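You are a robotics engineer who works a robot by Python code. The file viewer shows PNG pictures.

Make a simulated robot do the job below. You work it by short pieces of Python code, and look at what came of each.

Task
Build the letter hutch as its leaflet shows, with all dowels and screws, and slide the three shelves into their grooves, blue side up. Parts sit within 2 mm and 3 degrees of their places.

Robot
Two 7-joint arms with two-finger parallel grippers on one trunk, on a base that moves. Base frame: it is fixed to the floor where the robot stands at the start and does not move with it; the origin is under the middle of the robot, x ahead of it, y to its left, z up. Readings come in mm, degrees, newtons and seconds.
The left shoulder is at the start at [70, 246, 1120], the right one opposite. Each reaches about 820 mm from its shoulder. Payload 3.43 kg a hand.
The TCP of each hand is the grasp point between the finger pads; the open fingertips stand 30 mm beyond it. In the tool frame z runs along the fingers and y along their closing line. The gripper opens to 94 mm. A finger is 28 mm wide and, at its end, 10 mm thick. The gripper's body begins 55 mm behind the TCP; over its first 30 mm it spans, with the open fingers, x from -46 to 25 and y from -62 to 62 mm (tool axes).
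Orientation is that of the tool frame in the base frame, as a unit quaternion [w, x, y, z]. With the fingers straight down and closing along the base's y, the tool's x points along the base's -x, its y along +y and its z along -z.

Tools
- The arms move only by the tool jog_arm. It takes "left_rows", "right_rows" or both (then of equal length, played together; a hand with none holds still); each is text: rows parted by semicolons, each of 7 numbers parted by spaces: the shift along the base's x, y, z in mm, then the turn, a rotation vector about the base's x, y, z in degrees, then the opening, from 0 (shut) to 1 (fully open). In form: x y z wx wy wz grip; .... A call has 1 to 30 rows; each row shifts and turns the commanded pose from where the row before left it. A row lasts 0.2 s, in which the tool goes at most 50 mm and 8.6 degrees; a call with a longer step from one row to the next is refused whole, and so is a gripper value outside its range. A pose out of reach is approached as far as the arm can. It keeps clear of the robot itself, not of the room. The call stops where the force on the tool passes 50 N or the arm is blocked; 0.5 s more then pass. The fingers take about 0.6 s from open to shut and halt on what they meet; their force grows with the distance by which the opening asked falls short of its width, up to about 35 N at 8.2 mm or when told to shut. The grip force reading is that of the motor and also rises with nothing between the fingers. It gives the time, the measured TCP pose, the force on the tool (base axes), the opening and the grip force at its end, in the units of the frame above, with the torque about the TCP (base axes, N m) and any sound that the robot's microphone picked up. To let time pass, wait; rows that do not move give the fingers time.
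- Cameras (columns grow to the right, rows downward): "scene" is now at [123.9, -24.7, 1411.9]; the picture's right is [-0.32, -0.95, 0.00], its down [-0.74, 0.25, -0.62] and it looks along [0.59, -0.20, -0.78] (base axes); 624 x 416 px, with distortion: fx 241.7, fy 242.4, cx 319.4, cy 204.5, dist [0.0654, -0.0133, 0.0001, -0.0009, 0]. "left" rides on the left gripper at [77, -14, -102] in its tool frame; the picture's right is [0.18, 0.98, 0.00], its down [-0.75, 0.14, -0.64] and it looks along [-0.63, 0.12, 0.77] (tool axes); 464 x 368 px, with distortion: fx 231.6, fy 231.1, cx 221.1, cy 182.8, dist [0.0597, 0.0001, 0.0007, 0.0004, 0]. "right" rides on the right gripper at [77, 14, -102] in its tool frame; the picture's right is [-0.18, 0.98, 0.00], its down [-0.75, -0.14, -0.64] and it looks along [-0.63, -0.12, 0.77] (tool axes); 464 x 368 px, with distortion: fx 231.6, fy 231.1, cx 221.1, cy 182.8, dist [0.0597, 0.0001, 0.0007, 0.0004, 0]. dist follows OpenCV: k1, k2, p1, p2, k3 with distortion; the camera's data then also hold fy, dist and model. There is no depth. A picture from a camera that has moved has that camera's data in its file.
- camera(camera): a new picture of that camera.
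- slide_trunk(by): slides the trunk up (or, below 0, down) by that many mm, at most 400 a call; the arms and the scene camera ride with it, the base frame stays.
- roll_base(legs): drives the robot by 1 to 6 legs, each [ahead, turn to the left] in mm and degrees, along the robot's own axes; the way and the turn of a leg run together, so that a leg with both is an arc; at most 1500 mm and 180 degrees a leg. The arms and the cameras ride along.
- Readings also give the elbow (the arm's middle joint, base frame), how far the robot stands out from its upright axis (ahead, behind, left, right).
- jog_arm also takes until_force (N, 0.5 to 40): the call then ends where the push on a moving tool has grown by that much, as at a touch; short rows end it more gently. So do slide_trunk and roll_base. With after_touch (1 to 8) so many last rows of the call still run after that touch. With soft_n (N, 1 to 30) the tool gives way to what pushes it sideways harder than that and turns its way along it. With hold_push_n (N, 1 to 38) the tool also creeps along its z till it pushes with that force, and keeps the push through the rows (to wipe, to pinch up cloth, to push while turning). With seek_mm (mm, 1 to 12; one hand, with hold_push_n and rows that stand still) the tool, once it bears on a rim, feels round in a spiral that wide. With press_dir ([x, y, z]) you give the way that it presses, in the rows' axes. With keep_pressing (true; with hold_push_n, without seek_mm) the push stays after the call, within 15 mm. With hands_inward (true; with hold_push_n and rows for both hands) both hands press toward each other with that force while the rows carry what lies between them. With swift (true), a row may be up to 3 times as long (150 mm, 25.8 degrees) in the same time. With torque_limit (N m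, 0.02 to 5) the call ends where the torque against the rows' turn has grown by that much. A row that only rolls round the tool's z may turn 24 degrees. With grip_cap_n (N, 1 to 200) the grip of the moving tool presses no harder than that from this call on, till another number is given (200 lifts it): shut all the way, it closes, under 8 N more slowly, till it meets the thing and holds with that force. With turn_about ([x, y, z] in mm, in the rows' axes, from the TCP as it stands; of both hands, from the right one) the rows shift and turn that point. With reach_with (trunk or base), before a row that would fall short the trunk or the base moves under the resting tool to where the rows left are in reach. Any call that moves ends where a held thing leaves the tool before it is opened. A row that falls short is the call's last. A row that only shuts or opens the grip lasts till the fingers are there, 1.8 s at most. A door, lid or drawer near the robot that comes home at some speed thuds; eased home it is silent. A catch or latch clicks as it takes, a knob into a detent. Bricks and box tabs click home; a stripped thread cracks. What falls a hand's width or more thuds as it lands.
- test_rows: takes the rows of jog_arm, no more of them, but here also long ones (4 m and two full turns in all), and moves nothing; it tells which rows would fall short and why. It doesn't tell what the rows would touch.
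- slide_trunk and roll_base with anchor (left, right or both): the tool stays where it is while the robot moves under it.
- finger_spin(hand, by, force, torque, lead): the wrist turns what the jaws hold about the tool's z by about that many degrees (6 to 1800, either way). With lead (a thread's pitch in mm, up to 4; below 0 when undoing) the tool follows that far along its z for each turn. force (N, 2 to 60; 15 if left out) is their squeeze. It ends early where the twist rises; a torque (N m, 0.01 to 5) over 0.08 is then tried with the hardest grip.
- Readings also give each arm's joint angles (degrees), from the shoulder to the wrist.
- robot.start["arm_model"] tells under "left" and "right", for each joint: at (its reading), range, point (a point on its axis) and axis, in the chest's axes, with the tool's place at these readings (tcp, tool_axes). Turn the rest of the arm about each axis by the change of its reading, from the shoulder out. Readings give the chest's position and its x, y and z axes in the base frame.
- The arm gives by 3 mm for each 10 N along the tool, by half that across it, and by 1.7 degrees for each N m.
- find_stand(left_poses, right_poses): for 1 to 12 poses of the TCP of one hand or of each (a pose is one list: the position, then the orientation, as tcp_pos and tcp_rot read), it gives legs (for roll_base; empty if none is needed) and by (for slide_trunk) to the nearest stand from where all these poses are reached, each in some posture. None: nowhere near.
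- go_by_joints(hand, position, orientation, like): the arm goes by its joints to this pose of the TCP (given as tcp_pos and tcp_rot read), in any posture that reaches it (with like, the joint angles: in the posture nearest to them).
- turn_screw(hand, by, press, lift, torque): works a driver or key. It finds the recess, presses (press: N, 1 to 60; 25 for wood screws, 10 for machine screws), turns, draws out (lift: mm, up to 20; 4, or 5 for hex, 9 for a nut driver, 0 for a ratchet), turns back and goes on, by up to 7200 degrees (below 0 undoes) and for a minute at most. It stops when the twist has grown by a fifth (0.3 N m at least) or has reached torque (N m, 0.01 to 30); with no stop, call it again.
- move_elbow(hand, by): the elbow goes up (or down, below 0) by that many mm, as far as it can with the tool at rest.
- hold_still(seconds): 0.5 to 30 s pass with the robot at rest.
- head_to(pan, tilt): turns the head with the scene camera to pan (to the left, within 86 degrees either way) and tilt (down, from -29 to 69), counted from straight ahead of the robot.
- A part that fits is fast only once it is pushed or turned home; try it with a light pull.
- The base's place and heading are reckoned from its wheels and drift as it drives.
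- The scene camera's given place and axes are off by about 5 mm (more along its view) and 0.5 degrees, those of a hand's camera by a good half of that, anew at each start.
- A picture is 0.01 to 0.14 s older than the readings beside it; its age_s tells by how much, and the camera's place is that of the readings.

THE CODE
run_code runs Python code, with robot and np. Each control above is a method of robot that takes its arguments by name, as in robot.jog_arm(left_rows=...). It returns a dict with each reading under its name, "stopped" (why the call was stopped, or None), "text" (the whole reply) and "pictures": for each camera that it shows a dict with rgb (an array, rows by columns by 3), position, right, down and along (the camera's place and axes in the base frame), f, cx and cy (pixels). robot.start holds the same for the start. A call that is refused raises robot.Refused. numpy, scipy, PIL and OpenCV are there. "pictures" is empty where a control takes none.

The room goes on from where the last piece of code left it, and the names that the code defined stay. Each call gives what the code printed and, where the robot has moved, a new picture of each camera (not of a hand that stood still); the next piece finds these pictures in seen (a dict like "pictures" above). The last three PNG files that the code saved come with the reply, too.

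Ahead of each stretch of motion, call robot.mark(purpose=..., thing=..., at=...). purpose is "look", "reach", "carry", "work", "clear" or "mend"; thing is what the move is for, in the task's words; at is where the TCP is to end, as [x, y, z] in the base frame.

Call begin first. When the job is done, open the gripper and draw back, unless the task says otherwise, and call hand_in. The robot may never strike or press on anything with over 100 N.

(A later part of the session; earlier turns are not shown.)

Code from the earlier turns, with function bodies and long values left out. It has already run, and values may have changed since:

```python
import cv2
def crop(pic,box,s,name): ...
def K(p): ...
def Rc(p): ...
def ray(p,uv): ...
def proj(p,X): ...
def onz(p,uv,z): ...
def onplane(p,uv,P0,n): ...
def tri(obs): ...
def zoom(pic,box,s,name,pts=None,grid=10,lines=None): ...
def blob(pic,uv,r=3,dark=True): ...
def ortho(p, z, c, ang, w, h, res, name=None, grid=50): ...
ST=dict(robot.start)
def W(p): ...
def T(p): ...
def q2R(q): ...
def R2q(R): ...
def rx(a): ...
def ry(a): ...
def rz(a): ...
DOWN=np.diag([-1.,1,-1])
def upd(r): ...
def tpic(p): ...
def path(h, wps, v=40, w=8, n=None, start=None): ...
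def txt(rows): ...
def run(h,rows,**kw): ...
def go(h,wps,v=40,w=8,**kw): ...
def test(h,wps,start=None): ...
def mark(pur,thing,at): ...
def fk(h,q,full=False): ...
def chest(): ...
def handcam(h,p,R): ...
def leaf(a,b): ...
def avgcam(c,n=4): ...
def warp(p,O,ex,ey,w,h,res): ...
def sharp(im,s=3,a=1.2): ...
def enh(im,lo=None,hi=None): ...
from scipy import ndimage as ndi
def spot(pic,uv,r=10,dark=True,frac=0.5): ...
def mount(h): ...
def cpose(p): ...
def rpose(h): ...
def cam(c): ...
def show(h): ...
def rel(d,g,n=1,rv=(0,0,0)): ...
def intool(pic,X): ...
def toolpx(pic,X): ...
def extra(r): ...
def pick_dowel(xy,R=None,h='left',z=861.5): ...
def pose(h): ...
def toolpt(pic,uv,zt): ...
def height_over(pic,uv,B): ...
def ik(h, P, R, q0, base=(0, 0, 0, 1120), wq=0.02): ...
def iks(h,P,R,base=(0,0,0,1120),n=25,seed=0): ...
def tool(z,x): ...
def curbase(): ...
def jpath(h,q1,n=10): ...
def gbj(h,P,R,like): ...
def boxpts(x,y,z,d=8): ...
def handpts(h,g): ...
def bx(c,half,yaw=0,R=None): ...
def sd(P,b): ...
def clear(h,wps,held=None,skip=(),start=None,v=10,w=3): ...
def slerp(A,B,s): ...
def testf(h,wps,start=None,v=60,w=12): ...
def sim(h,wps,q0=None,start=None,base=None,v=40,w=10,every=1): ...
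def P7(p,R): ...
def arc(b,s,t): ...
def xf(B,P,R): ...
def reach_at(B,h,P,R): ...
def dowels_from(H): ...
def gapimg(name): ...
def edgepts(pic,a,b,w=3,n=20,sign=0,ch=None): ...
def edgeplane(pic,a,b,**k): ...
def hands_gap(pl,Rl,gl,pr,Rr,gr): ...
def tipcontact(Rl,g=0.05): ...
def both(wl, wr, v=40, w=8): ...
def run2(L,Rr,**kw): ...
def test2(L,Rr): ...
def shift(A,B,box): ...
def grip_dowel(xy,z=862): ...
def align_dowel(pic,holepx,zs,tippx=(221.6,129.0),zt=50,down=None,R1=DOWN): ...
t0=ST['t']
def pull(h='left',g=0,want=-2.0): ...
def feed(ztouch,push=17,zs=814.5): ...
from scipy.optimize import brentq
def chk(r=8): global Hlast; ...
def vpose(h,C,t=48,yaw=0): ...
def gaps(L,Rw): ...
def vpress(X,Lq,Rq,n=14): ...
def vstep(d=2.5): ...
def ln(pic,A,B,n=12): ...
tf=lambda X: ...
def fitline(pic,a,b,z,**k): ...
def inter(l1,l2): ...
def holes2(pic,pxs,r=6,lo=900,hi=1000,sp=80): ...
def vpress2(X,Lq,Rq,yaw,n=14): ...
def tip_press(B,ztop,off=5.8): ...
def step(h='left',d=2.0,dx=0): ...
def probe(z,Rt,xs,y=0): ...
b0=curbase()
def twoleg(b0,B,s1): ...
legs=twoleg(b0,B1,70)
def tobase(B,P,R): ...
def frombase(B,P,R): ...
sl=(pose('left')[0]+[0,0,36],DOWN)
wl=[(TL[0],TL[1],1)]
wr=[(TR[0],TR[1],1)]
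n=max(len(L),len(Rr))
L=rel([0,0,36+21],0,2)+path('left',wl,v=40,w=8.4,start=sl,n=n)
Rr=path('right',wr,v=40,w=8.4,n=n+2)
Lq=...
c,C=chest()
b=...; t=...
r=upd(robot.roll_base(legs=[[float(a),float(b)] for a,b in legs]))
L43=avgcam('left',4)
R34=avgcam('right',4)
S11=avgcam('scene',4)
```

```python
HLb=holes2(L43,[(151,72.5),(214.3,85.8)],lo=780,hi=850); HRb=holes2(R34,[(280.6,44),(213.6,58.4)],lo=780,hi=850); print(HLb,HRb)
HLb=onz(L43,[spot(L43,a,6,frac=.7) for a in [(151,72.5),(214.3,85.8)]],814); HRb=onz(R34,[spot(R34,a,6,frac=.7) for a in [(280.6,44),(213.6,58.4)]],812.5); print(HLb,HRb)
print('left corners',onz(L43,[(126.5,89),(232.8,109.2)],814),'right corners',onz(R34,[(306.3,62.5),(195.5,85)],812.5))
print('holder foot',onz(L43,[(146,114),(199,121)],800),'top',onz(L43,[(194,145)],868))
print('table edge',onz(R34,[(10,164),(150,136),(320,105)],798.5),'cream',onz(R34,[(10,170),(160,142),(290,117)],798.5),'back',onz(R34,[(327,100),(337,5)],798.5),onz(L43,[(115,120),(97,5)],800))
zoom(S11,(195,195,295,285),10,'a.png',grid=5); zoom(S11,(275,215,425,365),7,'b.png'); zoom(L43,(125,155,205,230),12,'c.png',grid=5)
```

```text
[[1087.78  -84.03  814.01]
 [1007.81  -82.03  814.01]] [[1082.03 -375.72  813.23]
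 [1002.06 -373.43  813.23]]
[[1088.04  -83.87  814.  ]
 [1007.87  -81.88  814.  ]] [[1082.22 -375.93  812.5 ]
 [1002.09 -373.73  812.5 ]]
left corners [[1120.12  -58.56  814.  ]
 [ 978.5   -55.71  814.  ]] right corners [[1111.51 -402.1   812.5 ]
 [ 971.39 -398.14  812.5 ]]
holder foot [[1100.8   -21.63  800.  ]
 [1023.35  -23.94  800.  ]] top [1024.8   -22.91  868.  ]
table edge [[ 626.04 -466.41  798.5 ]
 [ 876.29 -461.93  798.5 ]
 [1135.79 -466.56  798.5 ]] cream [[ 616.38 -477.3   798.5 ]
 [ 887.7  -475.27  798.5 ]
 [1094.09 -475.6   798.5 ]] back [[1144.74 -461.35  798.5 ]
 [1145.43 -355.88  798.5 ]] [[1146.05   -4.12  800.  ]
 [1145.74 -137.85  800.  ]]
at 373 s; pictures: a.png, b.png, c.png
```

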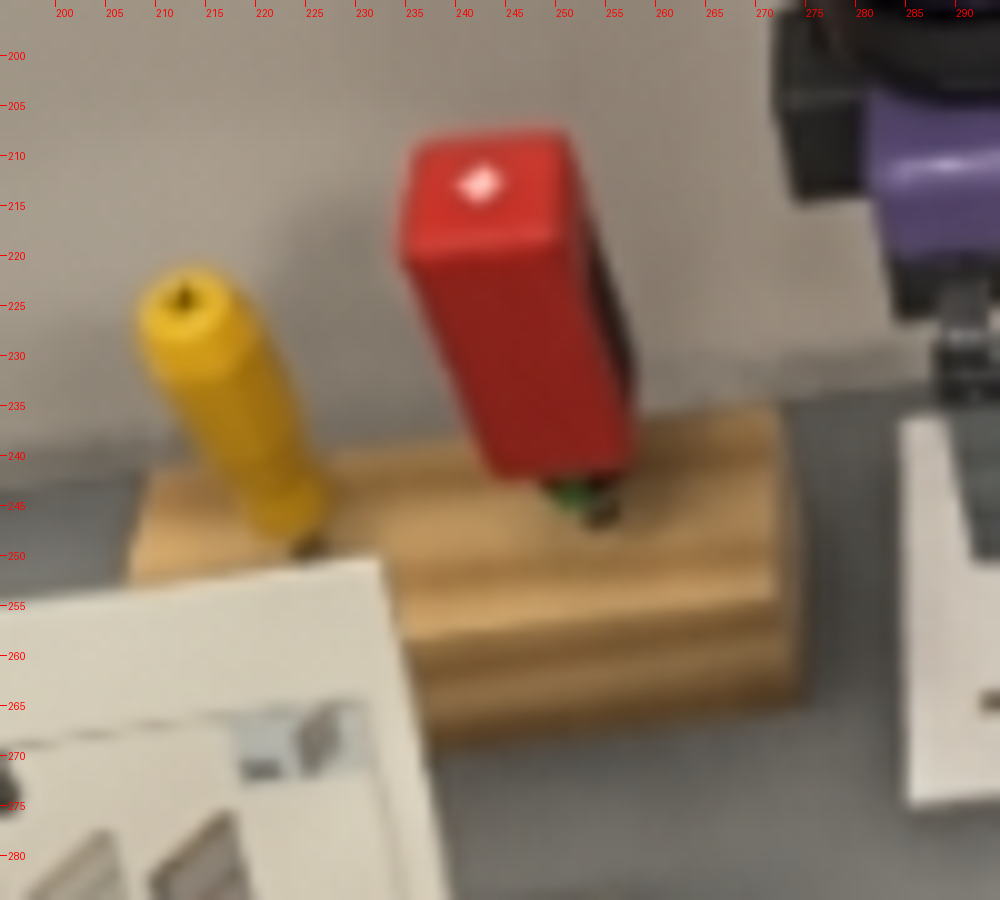

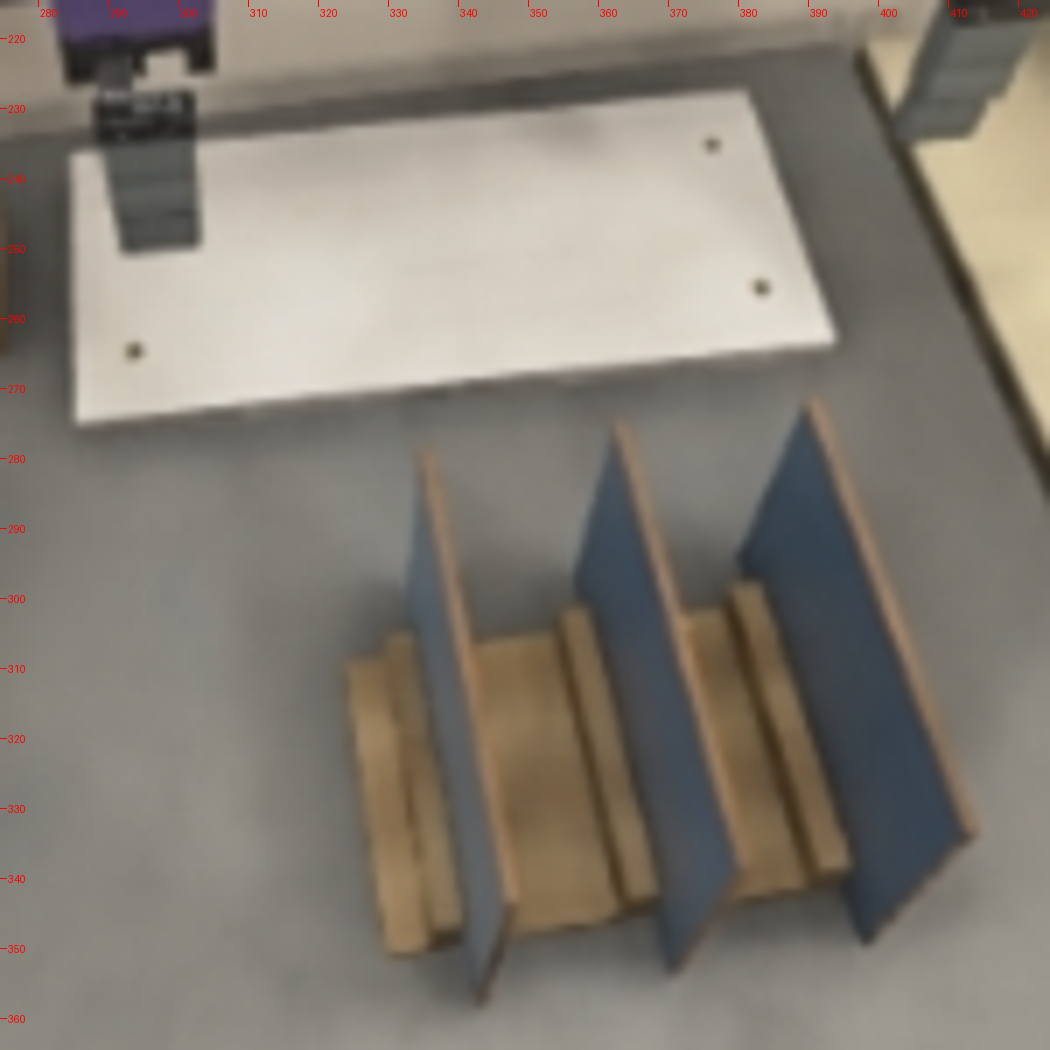

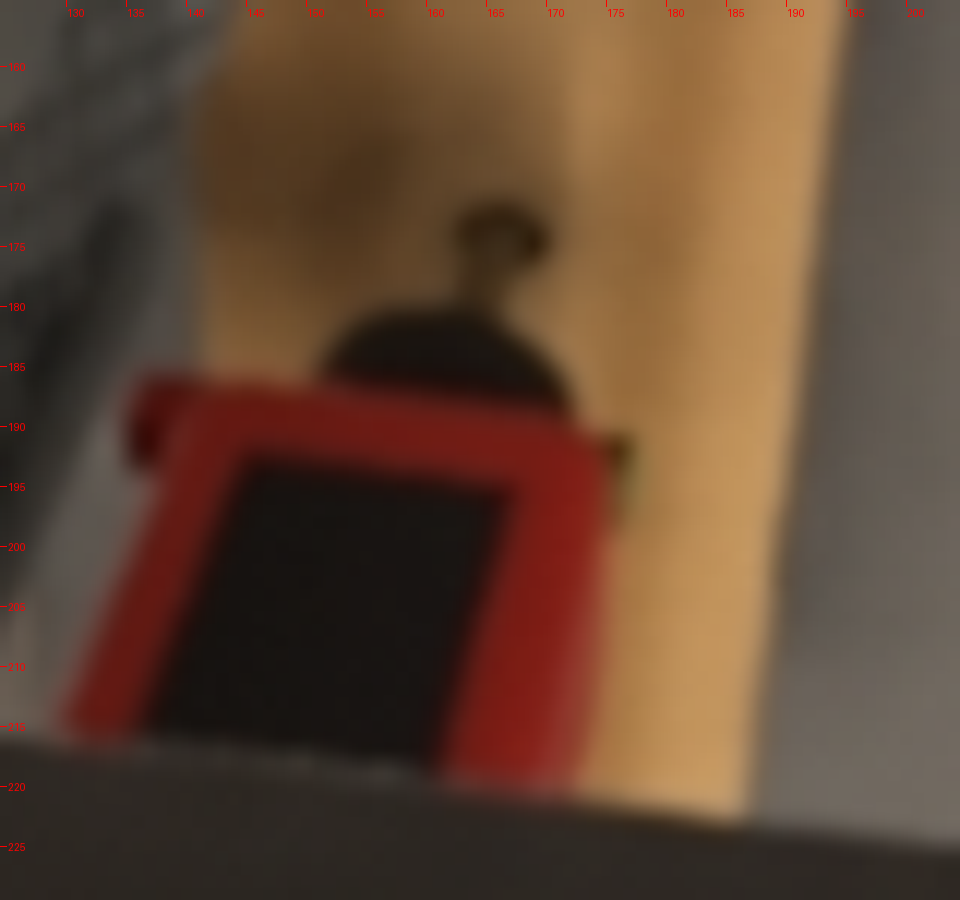

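```python
print('driver hole',onz(L43,(166,174.5),868))
SL=rz(90-1.4)@DOWN; SR=rz(-90-1.4)@DOWN
mark('reach','top board',[1042,-383,849])
wl=[([1040,-95,960],SL,1),([1047.5,-88,872],SL,1,30)]; wr=[([1038,-384,950],SR,1),([1042,-383,850],SR,1,30)]
L,Rr=both(wl,wr,v=45); t=test2(L,Rr); print(t,gaps(L,Rr))
if 'every row' in t:
    run2(L,Rr); show('left'); show('right')
    L44=avgcam('left',3); R35=avgcam('right',3); zoom(L44,(0,0,464,240),2,'a.png',grid=20); zoom(R35,(0,0,464,240),2,'b.png',grid=20)
```

```text
driver hole [1059.57   31.72  868.  ]
every row is in reach [86, 89, 91, 92, 94, 95]
left pos [1044.71  -89.38  873.36] read [1045.72  -90.03  873.2 ] z [-0.001, 0.001, -1.0] y [-1.0, 0.019, 0.001] F [ 0.53 -0.55  0.7 ] Tq [-0.    0.03  0.02] open 93.8 0.1 
   j [117.6, -13.5, 12.3, 80.5, 2.8, -42.7, 132.1] elb [ 855.61   24.34 1311.4 ] stop None
right pos [1039.63 -381.58  850.02] read [1040.48 -382.21  850.5 ] z [-0.001, -0.004, -1.0] y [1.0, -0.028, -0.001] F [-0.24 -0.2   0.  ] Tq [ 0.02 -0.03 -0.03] open 93.9 0.0 
   j [56.7, 33.4, 112.7, 75.0, 30.2, 103.7, -91.8] elb [ 736.13 -518.86 1080.2 ] stop None
at 375 s; pictures: scene, right, left, a.png, b.png
```

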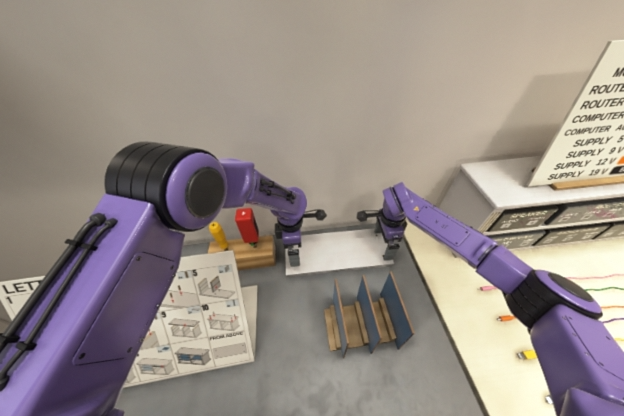

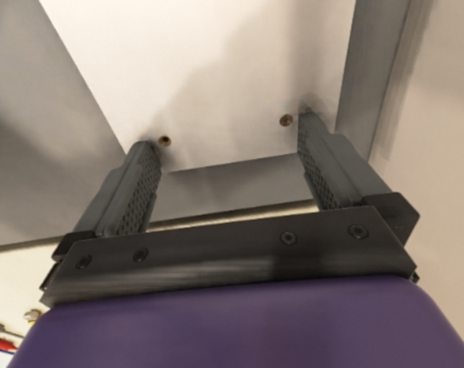

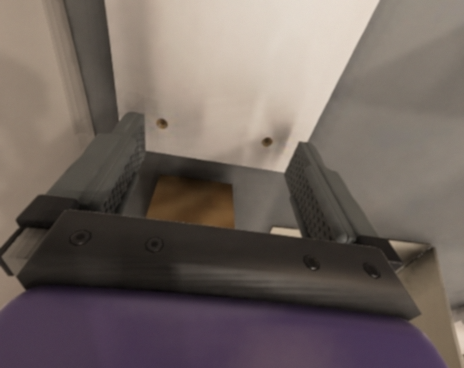

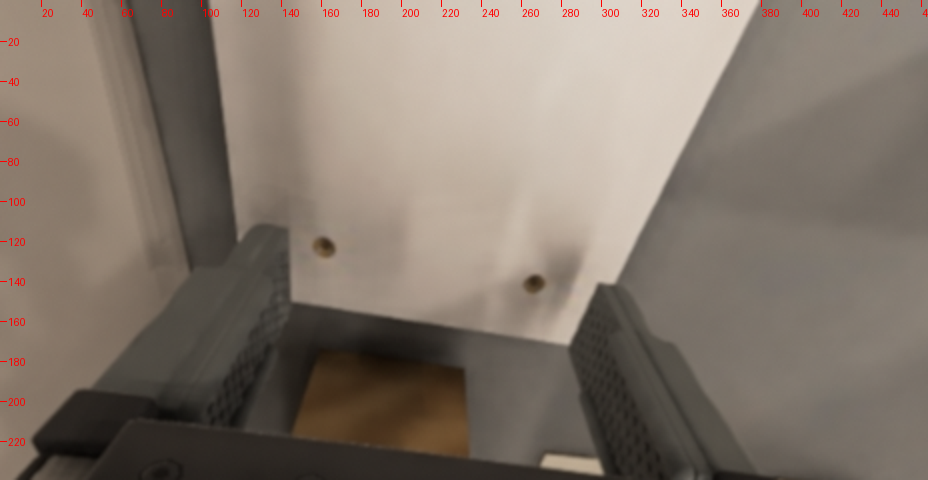

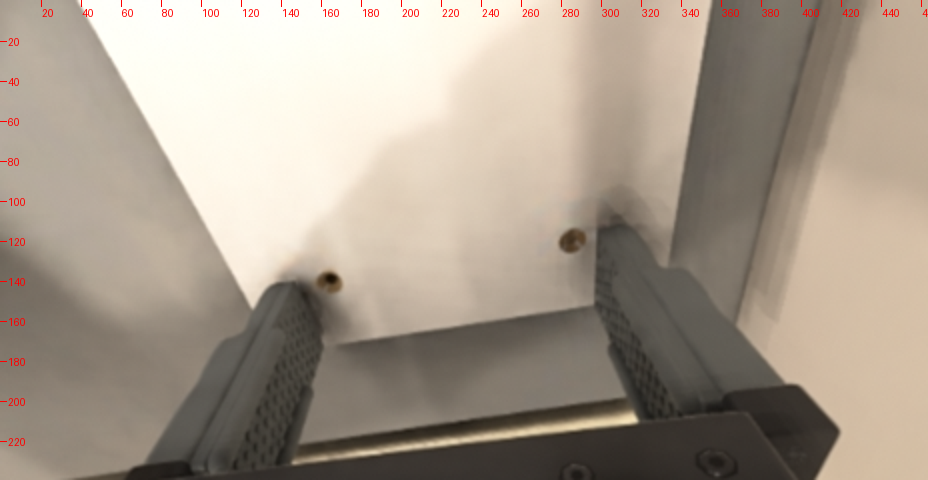

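```python
def ring(pic,uv,r=9):
    # centre of a countersunk hole: centroid of everything that is darker / browner than the board
    u,v=np.round(uv).astype(int); s=4
    w=cv2.resize(np.pad(pic['rgb'][...,2],r,mode='edge')[v:v+2*r+1,u:u+2*r+1].astype('f4'),None,fx=s,fy=s,interpolation=cv2.INTER_CUBIC)
    wr_=cv2.resize(np.pad(pic['rgb'][...,0],r,mode='edge')[v:v+2*r+1,u:u+2*r+1].astype('f4'),None,fx=s,fy=s,interpolation=cv2.INTER_CUBIC)
    bg=np.percentile(w,75); ratio=w/np.maximum(wr_,1); rb=np.percentile(ratio,75)
    m=(w<bg*0.68)|(ratio<rb-0.12); m=ndi.binary_fill_holes(ndi.binary_closing(m,iterations=2)); lab,_=ndi.label(m)
    c=r*s+s//2; k=lab[c,c] if lab[c,c] else np.bincount(lab[lab>0]).argmax(); yy,xx=np.nonzero(lab==k)
    return np.array([(xx.mean()+.5)/s-.5+u-r,(yy.mean()+.5)/s-.5+v-r])
def rings(pic,pxs,lo,hi,r=9):
    px=[ring(pic,a,r) for a in pxs]; z=brentq(lambda z:np.linalg.norm(np.diff(onz(pic,px,z),axis=0))-80,lo,hi); return onz(pic,px,z),np.array(px)
HLb,pl=rings(L44,[(161.5,123),(266.5,141)],790,840); HRb,pr=rings(R35,[(285.6,119.7),(164.4,140)],790,840); print(HLb,HRb,pl,pr)
mark('work','top board: draw it clear of the tool holder',[1040,-424,845])
dv=rz(-1.4)@np.array([0,-42,0])
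r=run('right',rel([0,0,0],1,5)+rel(dv,1,4),hold_push_n=16); print(extra(r)); show('right')
L45=avgcam('left',3); R36=avgcam('right',3); zoom(L45,(0,0,464,240),2,'a.png',grid=20); zoom(R36,(0,0,464,240),2,'b.png',grid=20)
```

```text
[[1086.75  -83.99  817.53]
 [1006.78  -81.98  817.53]] [[1081.04 -373.93  817.16]
 [1001.05 -372.61  817.16]] [[161.58 123.22]
 [266.72 141.66]] [[286.25 119.97]
 [162.44 142.47]]
[]
right pos [1038.94 -419.91  845.77] read [1039.31 -420.47  845.7 ] z [0.0, 0.002, -1.0] y [1.0, -0.025, -0.0] F [ 0.5   5.12 15.4 ] Tq [0.17 0.26 0.05] open 93.6 0.1 
   j [56.7, 36.7, 112.9, 72.8, 33.4, 101.0, -95.7] elb [ 727.41 -533.24 1082.3 ] stop None
at 377 s; pictures: scene, right, a.png, b.png
```

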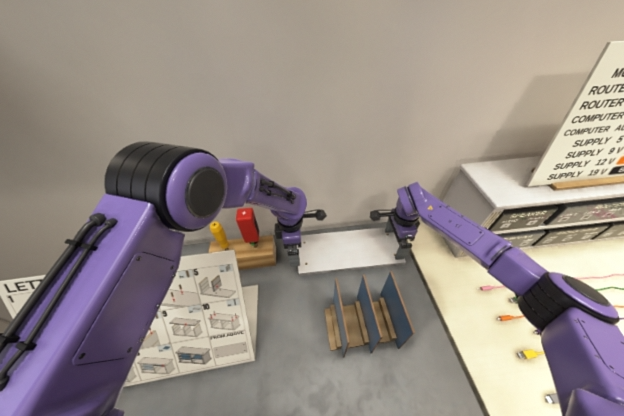

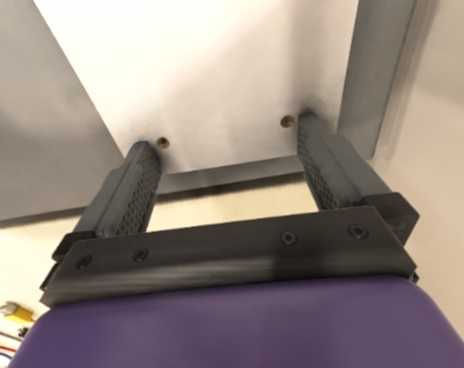

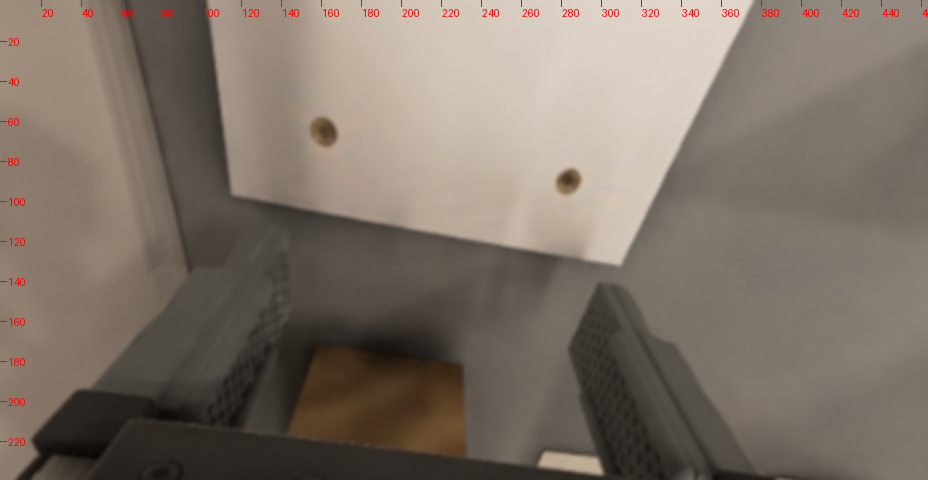

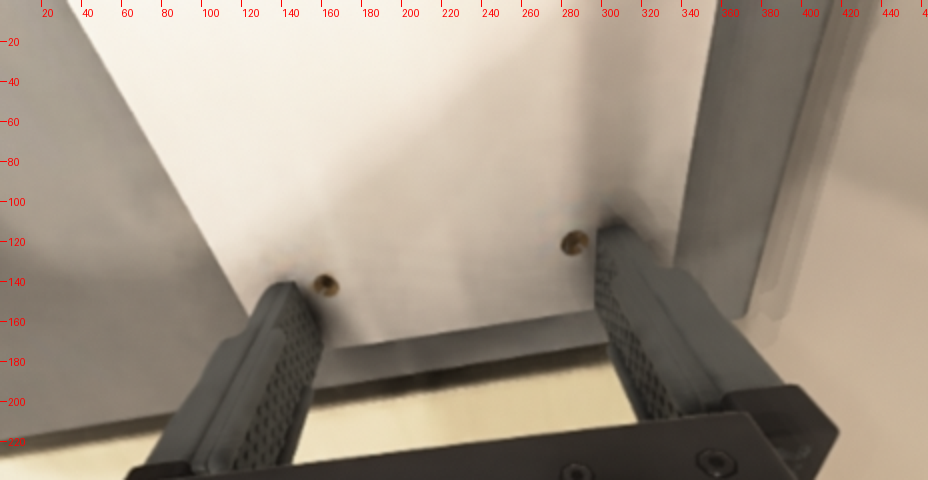

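```python
HLb,pl=rings(L45,[(161.3,65),(283.5,90)],790,840,r=11); zl=HLb[0,2]
pr=[ring(R36,(286.5,120.5)),np.array([162.6,141.7])]; zr=brentq(lambda z:np.linalg.norm(np.diff(onz(R36,pr,z),axis=0))-80,790,840); HRb=onz(R36,pr,zr); print(HLb,HRb)
CL=onz(L45,[(114.5,97),(310,131.7)],zl); ER=onz(R36,edgepts(R36,(170,171.5),(293,154.5),w=3,n=6),zr); print(CL,ER)
print(L45['tcp'][0],R36['tcp'][0],'yaw',np.degrees(np.arctan2(*(HLb.mean(0)-HRb.mean(0))[:2])),'len',np.linalg.norm(HLb.mean(0)-HRb.mean(0)))
```

```text
[[1087.04 -121.33  817.45]
 [1007.05 -119.65  817.45]] [[1081.7  -412.54  814.93]
 [1001.75 -409.69  814.93]]
[[1118.06  -96.18  817.45]
 [ 977.54  -94.04  817.45]] [[ 997.58 -435.25  814.93]
 [1015.79 -435.89  814.93]
 [1033.66 -436.27  814.93]
 [1051.06 -436.83  814.93]
 [1067.96 -437.22  814.93]
 [1084.29 -437.45  814.93]]
[1043.71  -87.94  874.33] [1038.56 -419.35  845.84] yaw 1.0491279161053046 len 290.6890323026848
at 377 s; pictures: none, as the robot has not moved
```

```python
YB=-1.15
QL=rz(YB)@rx(-2.5)@rz(90)@DOWN; QR=rz(YB)@rx(2.5)@rz(-90)@DOWN
mark('reach','top board by its two ends',[1041.5,-453.5,833])
pl,Rl=pose('left'); pr_,Rr_=pose('right'); sR=(pr_+[0,-2,7],Rr_)
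L=path('left',[([1047.8,-80,858],QL,1)],n=3); Rr=rel([0,0,14],1,1)+path('right',[([1041.3,-453.5,852],QR,1)],n=2,start=sR)
run2(L,Rr); show('left'); show('right')
L46=avgcam('left',3); R37=avgcam('right',3); zoom(L46,(0,0,464,240),2,'a.png',grid=20); zoom(R37,(0,0,464,240),2,'b.png',grid=20)
```

```text
left pos [1051.18  -80.75  856.83] read [1051.26  -80.19  857.4 ] z [-0.0, -0.045, -0.999] y [-1.0, 0.022, -0.001] F [-0.01  0.32 -0.1 ] Tq [-0.    0.03 -0.01] open 93.8 0.1 
   j [114.9, -10.4, 12.3, 79.9, 2.0, -39.4, 128.2] elb [ 863.46   39.03 1302.9 ] stop None
right pos [1042.42 -456.63  850.88] read [1042.15 -456.87  851.2 ] z [0.004, 0.039, -0.999] y [1.0, -0.019, 0.003] F [0.19 0.07 0.5 ] Tq [-0.   -0.02  0.03] open 94.0 0.1 
   j [57.1, 40.0, 114.2, 71.0, 37.7, 99.4, -100.7] elb [ 716.59 -547.46 1090.8 ] stop None
at 378 s; pictures: scene, right, left, a.png, b.png
```

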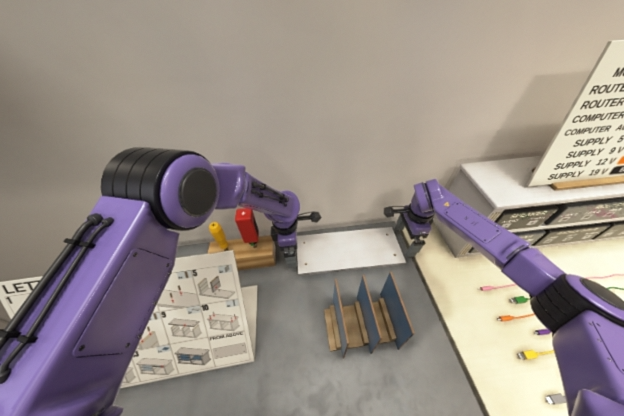

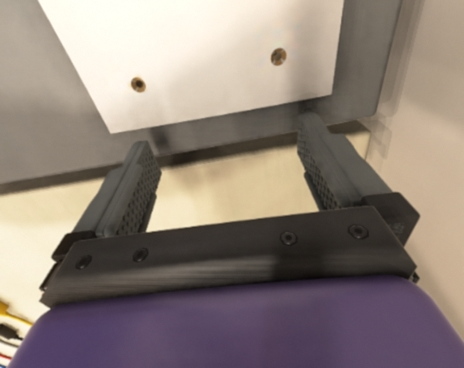

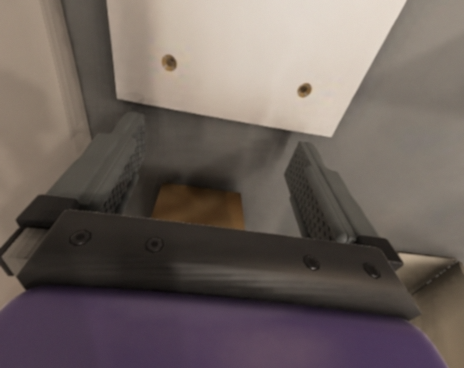

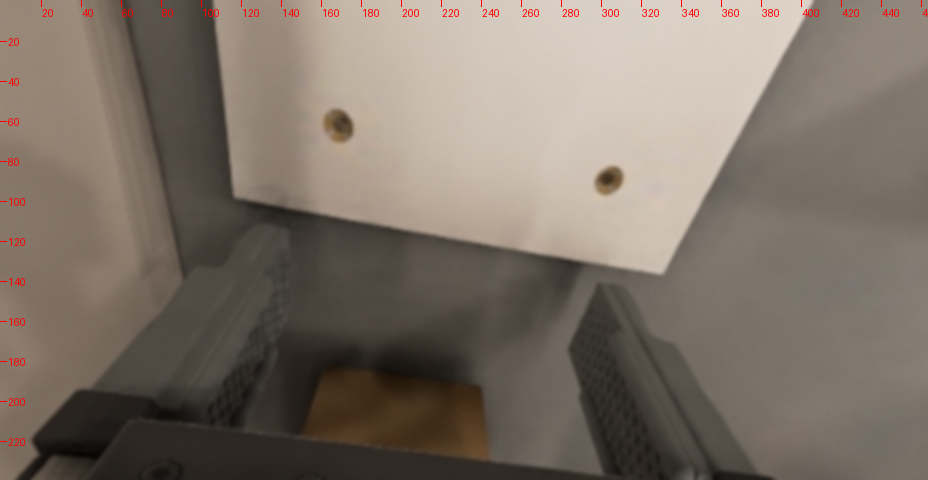

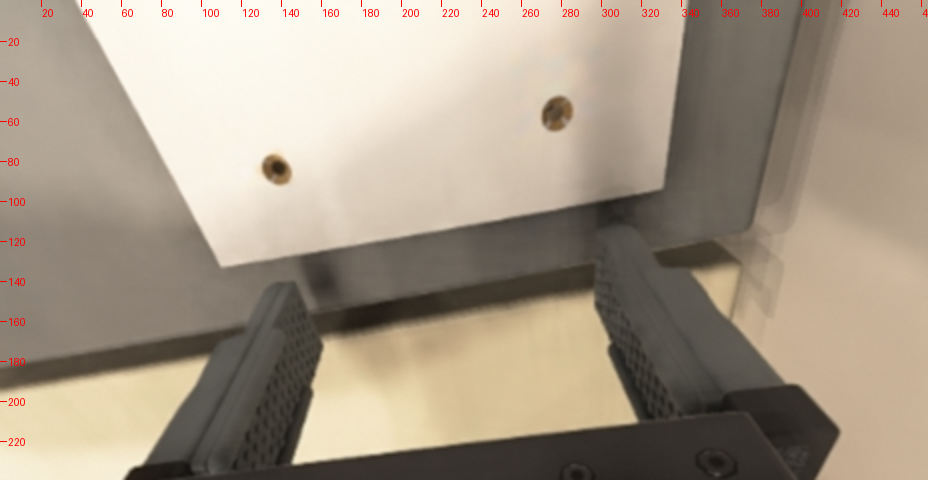

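```python
HLb,pl=rings(L46,[(168.6,62),(304,89.5)],790,840,r=12); HRb,pr=rings(R37,[(278,56),(137.6,83.8)],790,840,r=12)
CL=onz(L46,[(116.3,98.3),(331,136.2)],HLb[0,2]); CR=onz(R37,[(331,93.3),(109.7,132.8)],HRb[0,2])
print(HLb,HRb); print('L',intool(L46,HLb).round(1).tolist(),intool(L46,CL).round(1).tolist()); print('R',intool(R37,HRb).round(1).tolist(),intool(R37,CR).round(1).tolist())
print(L46['tcp'][0],R37['tcp'][0])
```

```text
[[1087.14 -123.28  816.75]
 [1007.16 -121.42  816.75]] [[1082.7  -413.2   813.27]
 [1002.72 -411.32  813.27]]
L [[39.4, -36.9, 41.3], [39.2, 43.1, 41.3]] [[13.8, -67.0, 40.2], [14.0, 73.0, 40.1]]
R [[42.5, 39.1, 39.1], [42.8, -40.9, 38.9]] [[17.1, 68.8, 38.2], [17.6, -71.4, 37.8]]
[1051.09  -81.31  856.26] [1042.7  -456.38  850.56]
at 378 s; pictures: none, as the robot has not moved
```

```python
r=run2(rel([-2.5,1.5,-9],1,1)+rel([0,0,-13.2],1,3),rel([-2.3,1.5,-6],1,1)+rel([0,0,-12.8],1,3),until_force=6); show('left'); show('right')
```

```text
left pos [1048.71  -79.47  835.11] read [1048.53  -79.2   835.6 ] z [0.0, -0.045, -0.999] y [-1.0, 0.02, -0.001] F [ 0.47 -0.68  0.3 ] Tq [-0.01  0.03  0.01] open 93.8 0.0 
   j [111.7, -10.9, 11.3, 78.4, 1.6, -37.4, 127.4] elb [ 868.21   38.39 1287.7 ] stop None
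right pos [1039.06 -454.32  830.78] read [1038.35 -454.8   831.1 ] z [0.003, 0.04, -0.999] y [1.0, -0.018, 0.003] F [ 0.29 -0.21 -0.2 ] Tq [0.01 0.   0.03] open 94.0 0.1 
   j [55.3, 39.2, 114.0, 69.7, 37.9, 96.7, -99.8] elb [ 717.29 -541.19 1084.4 ] stop None
at 380 s; pictures: scene, right, left
```

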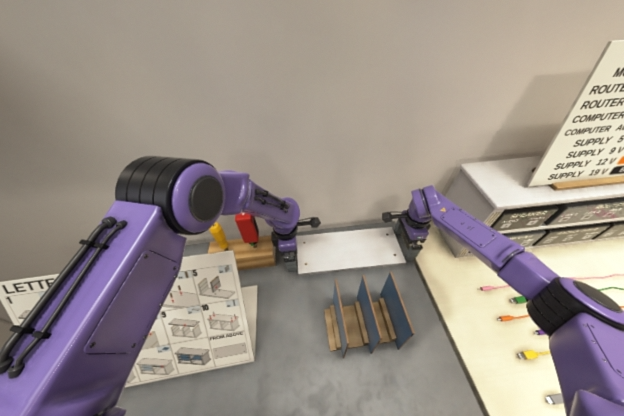

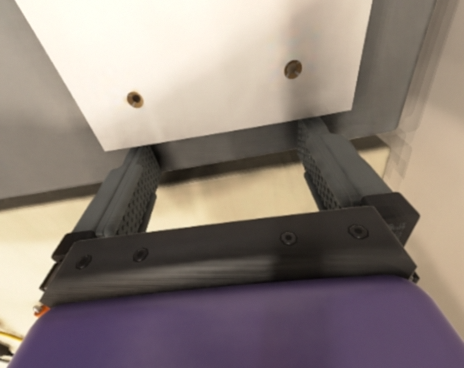

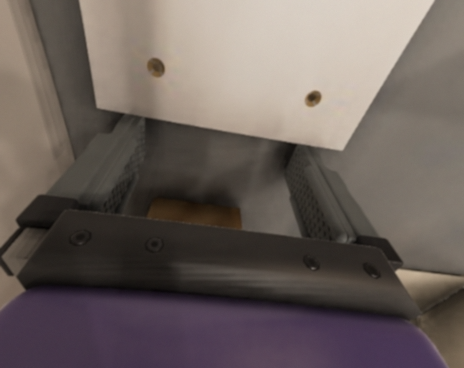

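```python
def held(show_=True):
    global pl,pr,HLb,HRb,Lh,Rh
    Lh=avgcam('left',3); Rh=avgcam('right',3)
    HLb,pl=rings(Lh,pl,Lh['tcp'][0][2]-50,Lh['tcp'][0][2]+10,r=14); HRb,pr=rings(Rh,pr,Rh['tcp'][0][2]-50,Rh['tcp'][0][2]+10,r=14)
    if show_: print('holes in L',intool(Lh,HLb).round(1).tolist(),'in R',intool(Rh,HRb).round(1).tolist(),pl.round(1).tolist(),pr.round(1).tolist())
pl=[(156,67),(313,98)]; pr=[(293,69),(135,99)]; held()
mark('work','top board: hold it between the hands',[1039,-450,831])
r=run2(rel([0,0,0],1,8),rel([0,0,0],1,8),hold_push_n=20,hands_inward=True); print(r['text'][:200],extra(r)); show('left'); show('right'); held()
```

```text
holes in L [[41.9, -39.7, 19.3], [41.8, 40.3, 19.2]] in R [[40.6, 42.3, 18.9], [41.1, -37.7, 18.7]] [[155.3, 67.1], [312.8, 98.4]] [[292.8, 69.0], [134.7, 99.4]]
t: 381.4
left_tcp_pos: [948.8, -453.7, 833.9]
left_tcp_rot: [-0.009, -0.557, 0.831, -0.004]
left_force: [7.8, 19.1, -0.6]
left_mean force: [6.16, 14.92, 0.07]
left_wrist_torque: [0.57, -0.25, -0.04]
l []
left pos [1048.24  -83.45  833.76] read [1048.37  -83.55  833.9 ] z [-0.006, -0.019, -1.0] y [-1.0, 0.024, 0.005] F [ 0.44 20.63 -0.6 ] Tq [ 0.62 -0.03 -0.04] open 93.8 0.1 
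   j [111.0, -12.7, 10.7, 76.7, 2.2, -39.4, 129.0] elb [ 866.47   30.65 1280.9 ] stop None
right pos [1039.47 -450.5   831.12] read [1039.21 -450.61  831.4 ] z [0.006, 0.015, -1.0] y [1.0, -0.026, 0.005] F [  0.02 -19.59  -0.4 ] Tq [-0.57  0.02  0.11] open 94.0 0.0 
   j [55.9, 38.8, 112.9, 70.2, 36.6, 97.0, -98.2] elb [ 719.78 -540.99 1084.9 ] stop None
holes in L [[39.6, -40.1, 16.6], [39.2, 39.9, 17.0]] in R [[37.7, 41.1, 18.2], [37.9, -38.9, 17.7]] [[153.2, 73.8], [310.9, 104.9]] [[290.6, 76.5], [134.8, 106.5]]
at 381 s; pictures: scene, left
```

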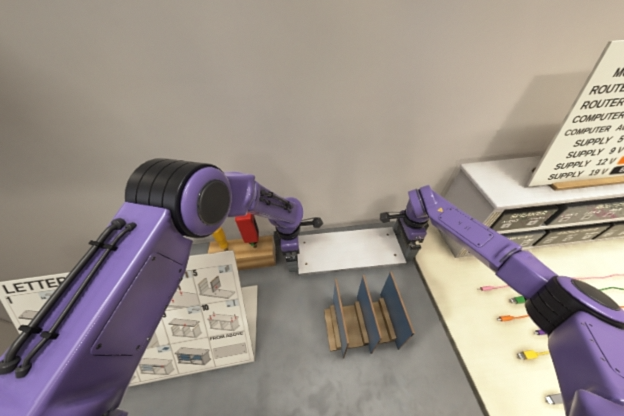

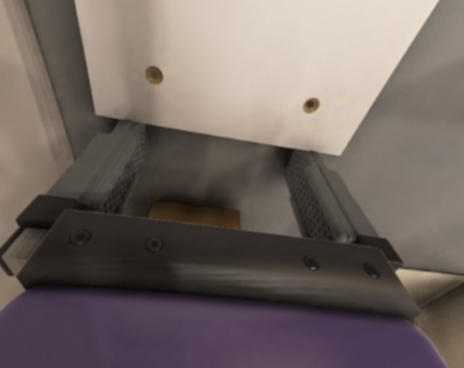

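```python
mark('carry','top board',[1039,-450,860])
rows=rel([0,0,4],1,1)+rel([0,0,8],1,1)+rel([0,0,12],1,1)+rel([0,0,6],1,1)
r=run2(rows,rows,hold_push_n=20,hands_inward=True); print(extra(r)); show('left'); show('right'); held()
```

```text
[]
left pos [1049.61  -82.6   862.29] read [1050.    -82.49  862.4 ] z [-0.005, -0.018, -1.0] y [-1.0, 0.027, 0.005] F [ 0.79 19.15 -2.4 ] Tq [ 0.58 -0.   -0.11] open 93.8 0.1 
   j [115.9, -12.2, 11.7, 79.8, 3.3, -41.4, 129.1] elb [ 859.69   32.12 1308.9 ] stop None
right pos [1039.22 -451.4   859.34] read [1038.93 -452.11  859.8 ] z [0.005, 0.012, -1.0] y [1.0, -0.029, 0.004] F [ -0.11 -20.07  -2.2 ] Tq [-0.62 -0.01 -0.04] open 94.0 0.0 
   j [58.6, 40.9, 112.1, 73.8, 37.1, 100.4, -98.0] elb [ 720.6 -548.7 1094.7] stop None
holes in L [[39.0, -40.2, 24.9], [38.9, 39.8, 25.2]] in R [[37.1, 40.4, 28.0], [37.2, -39.6, 27.6]] [[156.5, 70.3], [306.0, 99.6]] [[284.8, 72.5], [139.0, 100.9]]
at 383 s; pictures: scene, right, left
```

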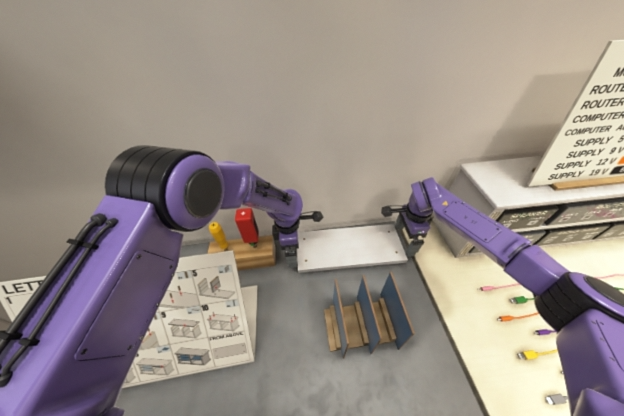

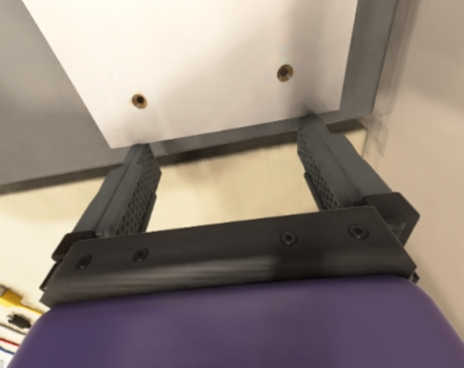

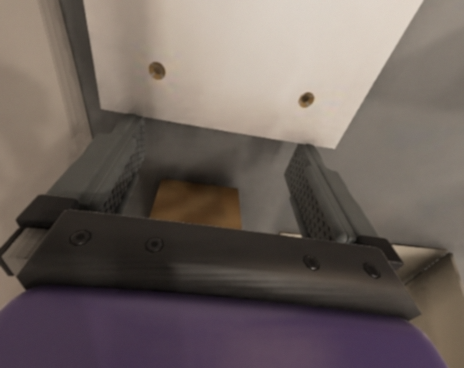

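```python
t0=ST['t']; r=robot.camera(camera='right'); print(t0,r['t']); held(); r=robot.camera(camera='right'); print(r['t'],T(r['left_force']),T(r['right_force']))
```

```text
Traceback (most recent call last):
  File "code187", line 1, in <module>
    t0=ST['t']; r=robot.camera(camera='right'); print(t0,r['t']); held(); r=robot.camera(camera='right'); print(r['t'],T(r['left_force']),T(r['right_force']))
                                                         ~^^^^^
KeyError: 't'
at 383 s; pictures: none, as the robot has not moved
```

```python
held(); zoom(Rh,(100,60,360,200),4,'b.png'); zoom(Lh,(90,60,350,200),4,'a.png')
```

```text
holes in L [[39.0, -40.3, 24.8], [38.9, 39.7, 25.2]] in R [[37.0, 40.4, 27.9], [37.3, -39.6, 27.5]] [[156.4, 70.3], [306.0, 99.6]] [[284.9, 72.6], [138.9, 100.9]]
at 383 s; pictures: b.png, a.png
```

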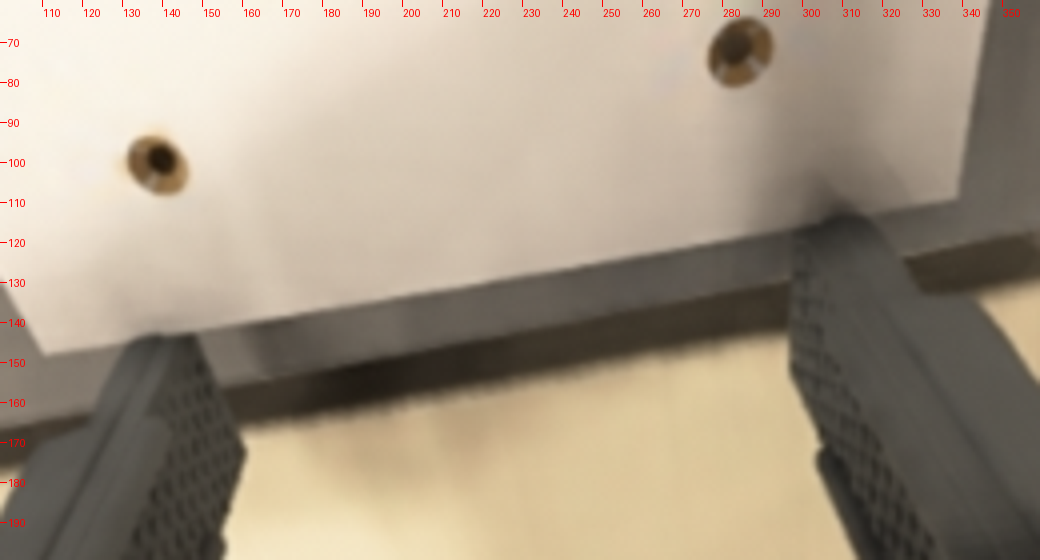

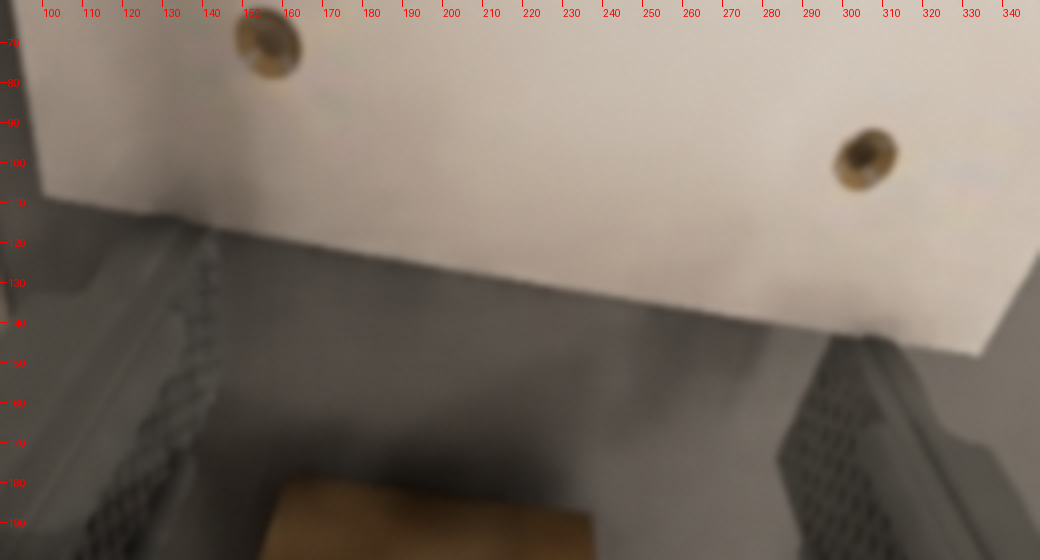

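```python
mark('mend','top board: take it deeper',[1039,-451,831])
def two(d,n=1,still=0,**kw):
    rows=rel(d,1,n)+rel([0,0,0],1,still); r=run2(rows,rows,**kw)
    k='_mean force' if still>=2 else '_force'
    print('t',r['t'],'FL',T(r['left'+k]),'FR',T(r['right'+k]),pose('left')[0],pose('right')[0],extra(r)); return r
two([0,0,-17],3); held()
two([0,0,-8],2,2); held()
```

```text
t 384.0 FL [ 1.56 18.81 -3.2 ] FR [ -0.25 -19.16  -2.7 ] [1048.83  -83.47  844.19] [1040.3  -451.29  841.69] []
holes in L [[39.0, -40.3, 24.8], [38.9, 39.7, 25.2]] in R [[37.1, 40.4, 27.8], [37.3, -39.6, 27.6]] [[156.3, 70.3], [305.9, 99.6]] [[284.9, 72.5], [138.9, 100.8]]
t 384.8 FL [ 0.49 20.24  3.98] FR [ -0.35 -21.26   8.62] [1047.33  -82.96  840.7 ] [1039.33 -451.69  841.39] []
holes in L [[39.0, -40.3, 24.6], [38.9, 39.7, 24.9]] in R [[37.1, 40.4, 28.1], [37.3, -39.6, 27.8]] [[156.3, 70.4], [306.1, 99.7]] [[284.7, 72.4], [139.0, 100.6]]
at 385 s; pictures: scene, right, left
```

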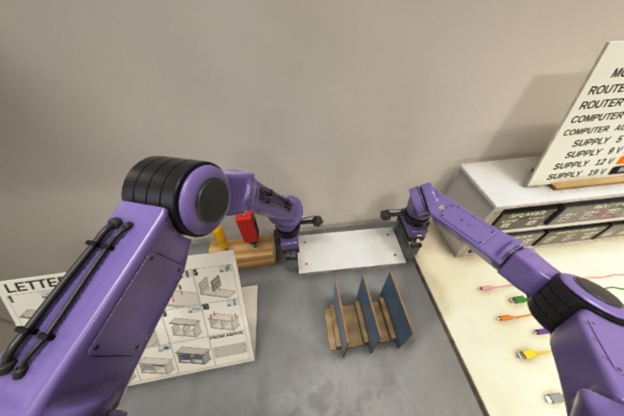

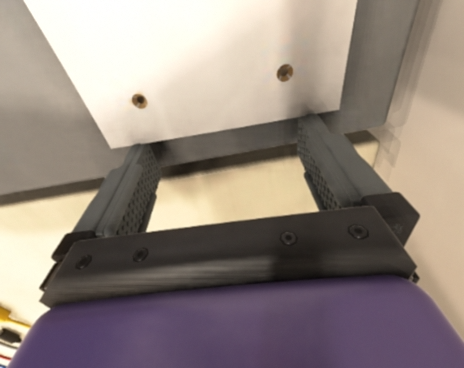

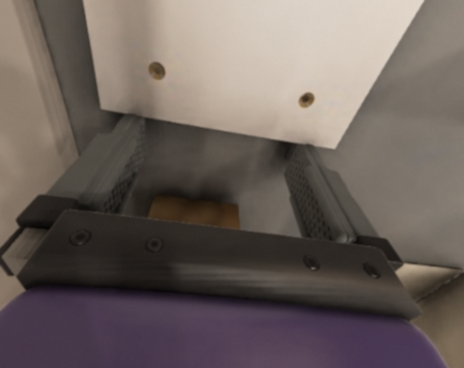

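```python
run2(rel([0,6,0],1,1)+rel([0,0,-5.2],1,1),rel([0,-6,0],1,1)+rel([0,0,-6.5],1,1)); print(pose('left')[0],pose('right')[0],T(ST['left_force']),T(ST['right_force']))
r=run2(rel([0,0,0],1,8),rel([0,0,0],1,8),hold_push_n=24,hands_inward=True); show('left'); show('right')
pl=[(153,74),(311,105)]; pr=[(290.6,76.5),(134.8,106.5)]; held()
```

```text
[1048.23  -82.25  832.5 ] [1038.89 -451.82  830.43] [ 1.43  7.72 -0.3 ] [ -0.27 -10.17   0.8 ]
left pos [1047.86  -82.84  832.67] read [1048.87  -82.61  832.8 ] z [-0.005, -0.013, -1.0] y [-1.0, 0.024, 0.004] F [ 0.74 23.74  0.7 ] Tq [ 0.68 -0.03 -0.02] open 93.8 0.1 
   j [111.0, -13.4, 10.1, 76.6, 3.2, -39.4, 128.6] elb [ 865.62   24.22 1285.6 ] stop None
right pos [1039.78 -451.53  830.84] read [1039.78 -452.1   830.6 ] z [0.004, 0.011, -1.0] y [1.0, -0.023, 0.003] F [ -0.8  -23.87   2.7 ] Tq [-0.61  0.1   0.19] open 94.0 0.1 
   j [56.8, 38.9, 111.4, 70.0, 37.6, 96.4, -97.7] elb [ 721.93 -539.62 1087.2 ] stop None
holes in L [[39.1, -40.3, 15.6], [39.0, 39.7, 16.0]] in R [[37.1, 40.7, 17.3], [37.4, -39.3, 17.0]] [[152.4, 75.6], [311.0, 106.1]] [[290.1, 78.7], [134.0, 108.1]]
at 388 s; pictures: scene, right, left
```

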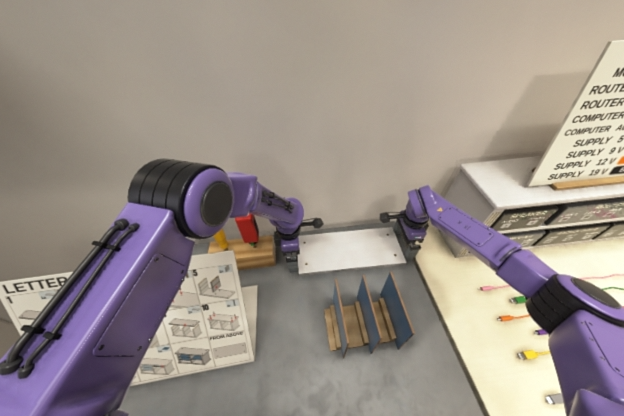

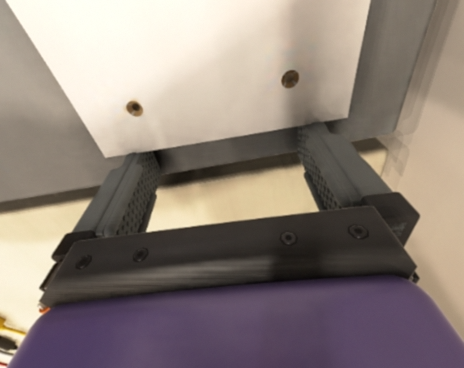

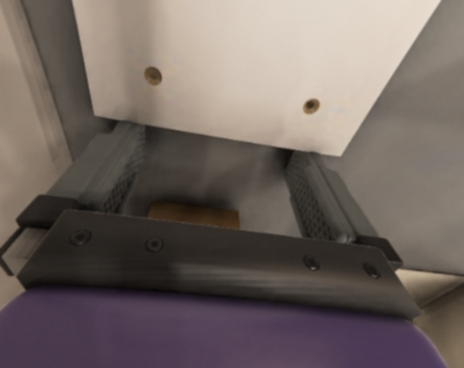

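```python
mark('carry','top board',[1030,-451,1025])
rows=rel([0,0,4],1,1)+rel([0,0,8],1,1)+rel([0,0,10],1,1); run2(rows,rows); held(); print(T(ST['left_force']),T(ST['right_force']))
zl=intool(Lh,HLb)[:,2].mean(); zr=intool(Rh,HRb)[:,2].mean()
if zl<17.5 and zr<19:
    rows=rel([0,0,12],1,1)+rel([-1,0,22],1,1)+rel([-6,0,112],1,4)+rel([-5,0,18],1,1)+rel([-3,0,8],1,1)
    t=test2(rows,rows); print(t)
    if 'every row' in t: run2(rows,rows); show('left'); show('right'); held()
```

```text
holes in L [[39.0, -40.1, 20.4], [38.7, 39.9, 20.9]] in R [[37.3, 40.8, 17.8], [37.3, -39.2, 17.5]] [[154.8, 72.8], [308.3, 102.8]] [[289.9, 77.9], [134.5, 108.0]]
[ 1.68 25.49 -1.7 ] [  0.27 -24.43  -3.6 ]
at 389 s; pictures: scene, right, left
```

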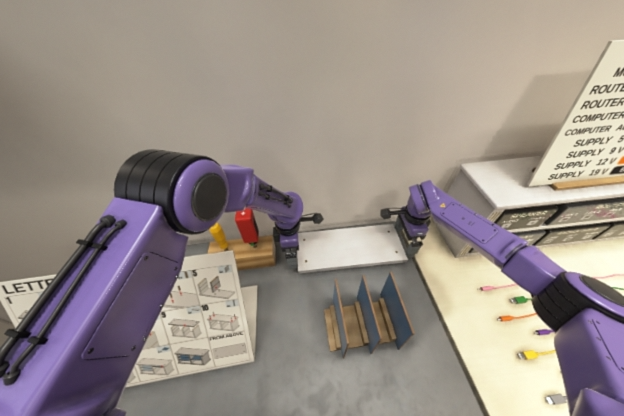

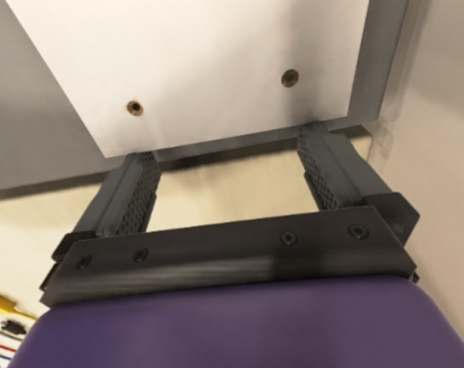

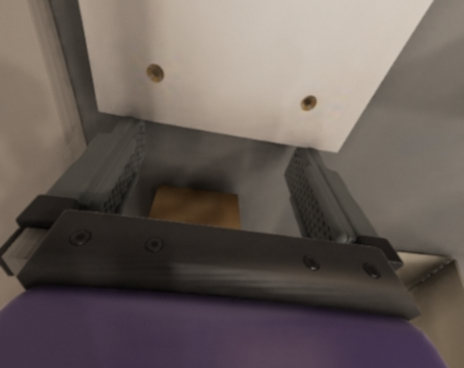

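```python
rows=rel([0,0,4],1,1)+rel([0,0,8],1,1)+rel([0,0,9],1,1)+rel([0,0,4],1,1); run2(rows,rows); held(); show('left'); show('right'); print(ST['chest position'])
```

```text
holes in L [[39.1, -40.2, 20.2], [38.8, 39.8, 20.8]] in R [[37.2, 40.8, 18.1], [37.3, -39.2, 17.5]] [[154.6, 72.8], [308.4, 102.8]] [[289.8, 77.8], [134.5, 107.9]]
left pos [1048.78  -82.81  878.32] read [1049.5   -82.58  878.5 ] z [-0.008, -0.013, -1.0] y [-1.0, 0.023, 0.007] F [ 1.12 25.28 -1.9 ] Tq [ 0.73  0.06 -0.03] open 93.8 0.1 
   j [118.4, -12.5, 11.7, 81.1, 5.1, -42.9, 129.1] elb [ 855.49   29.11 1318.1 ] stop None
right pos [1040.42 -450.39  873.84] read [1040.06 -450.6   873.7 ] z [0.007, 0.007, -1.0] y [1.0, -0.023, 0.007] F [ -0.95 -25.43  -2.1 ] Tq [-0.77 -0.1   0.18] open 94.0 0.0 
   j [61.2, 41.8, 110.1, 75.1, 38.3, 101.4, -97.6] elb [ 723.62 -553.22 1106.  ] stop None
[432.7, -273.9, 1210.7]
at 390 s; pictures: scene, right, left
```

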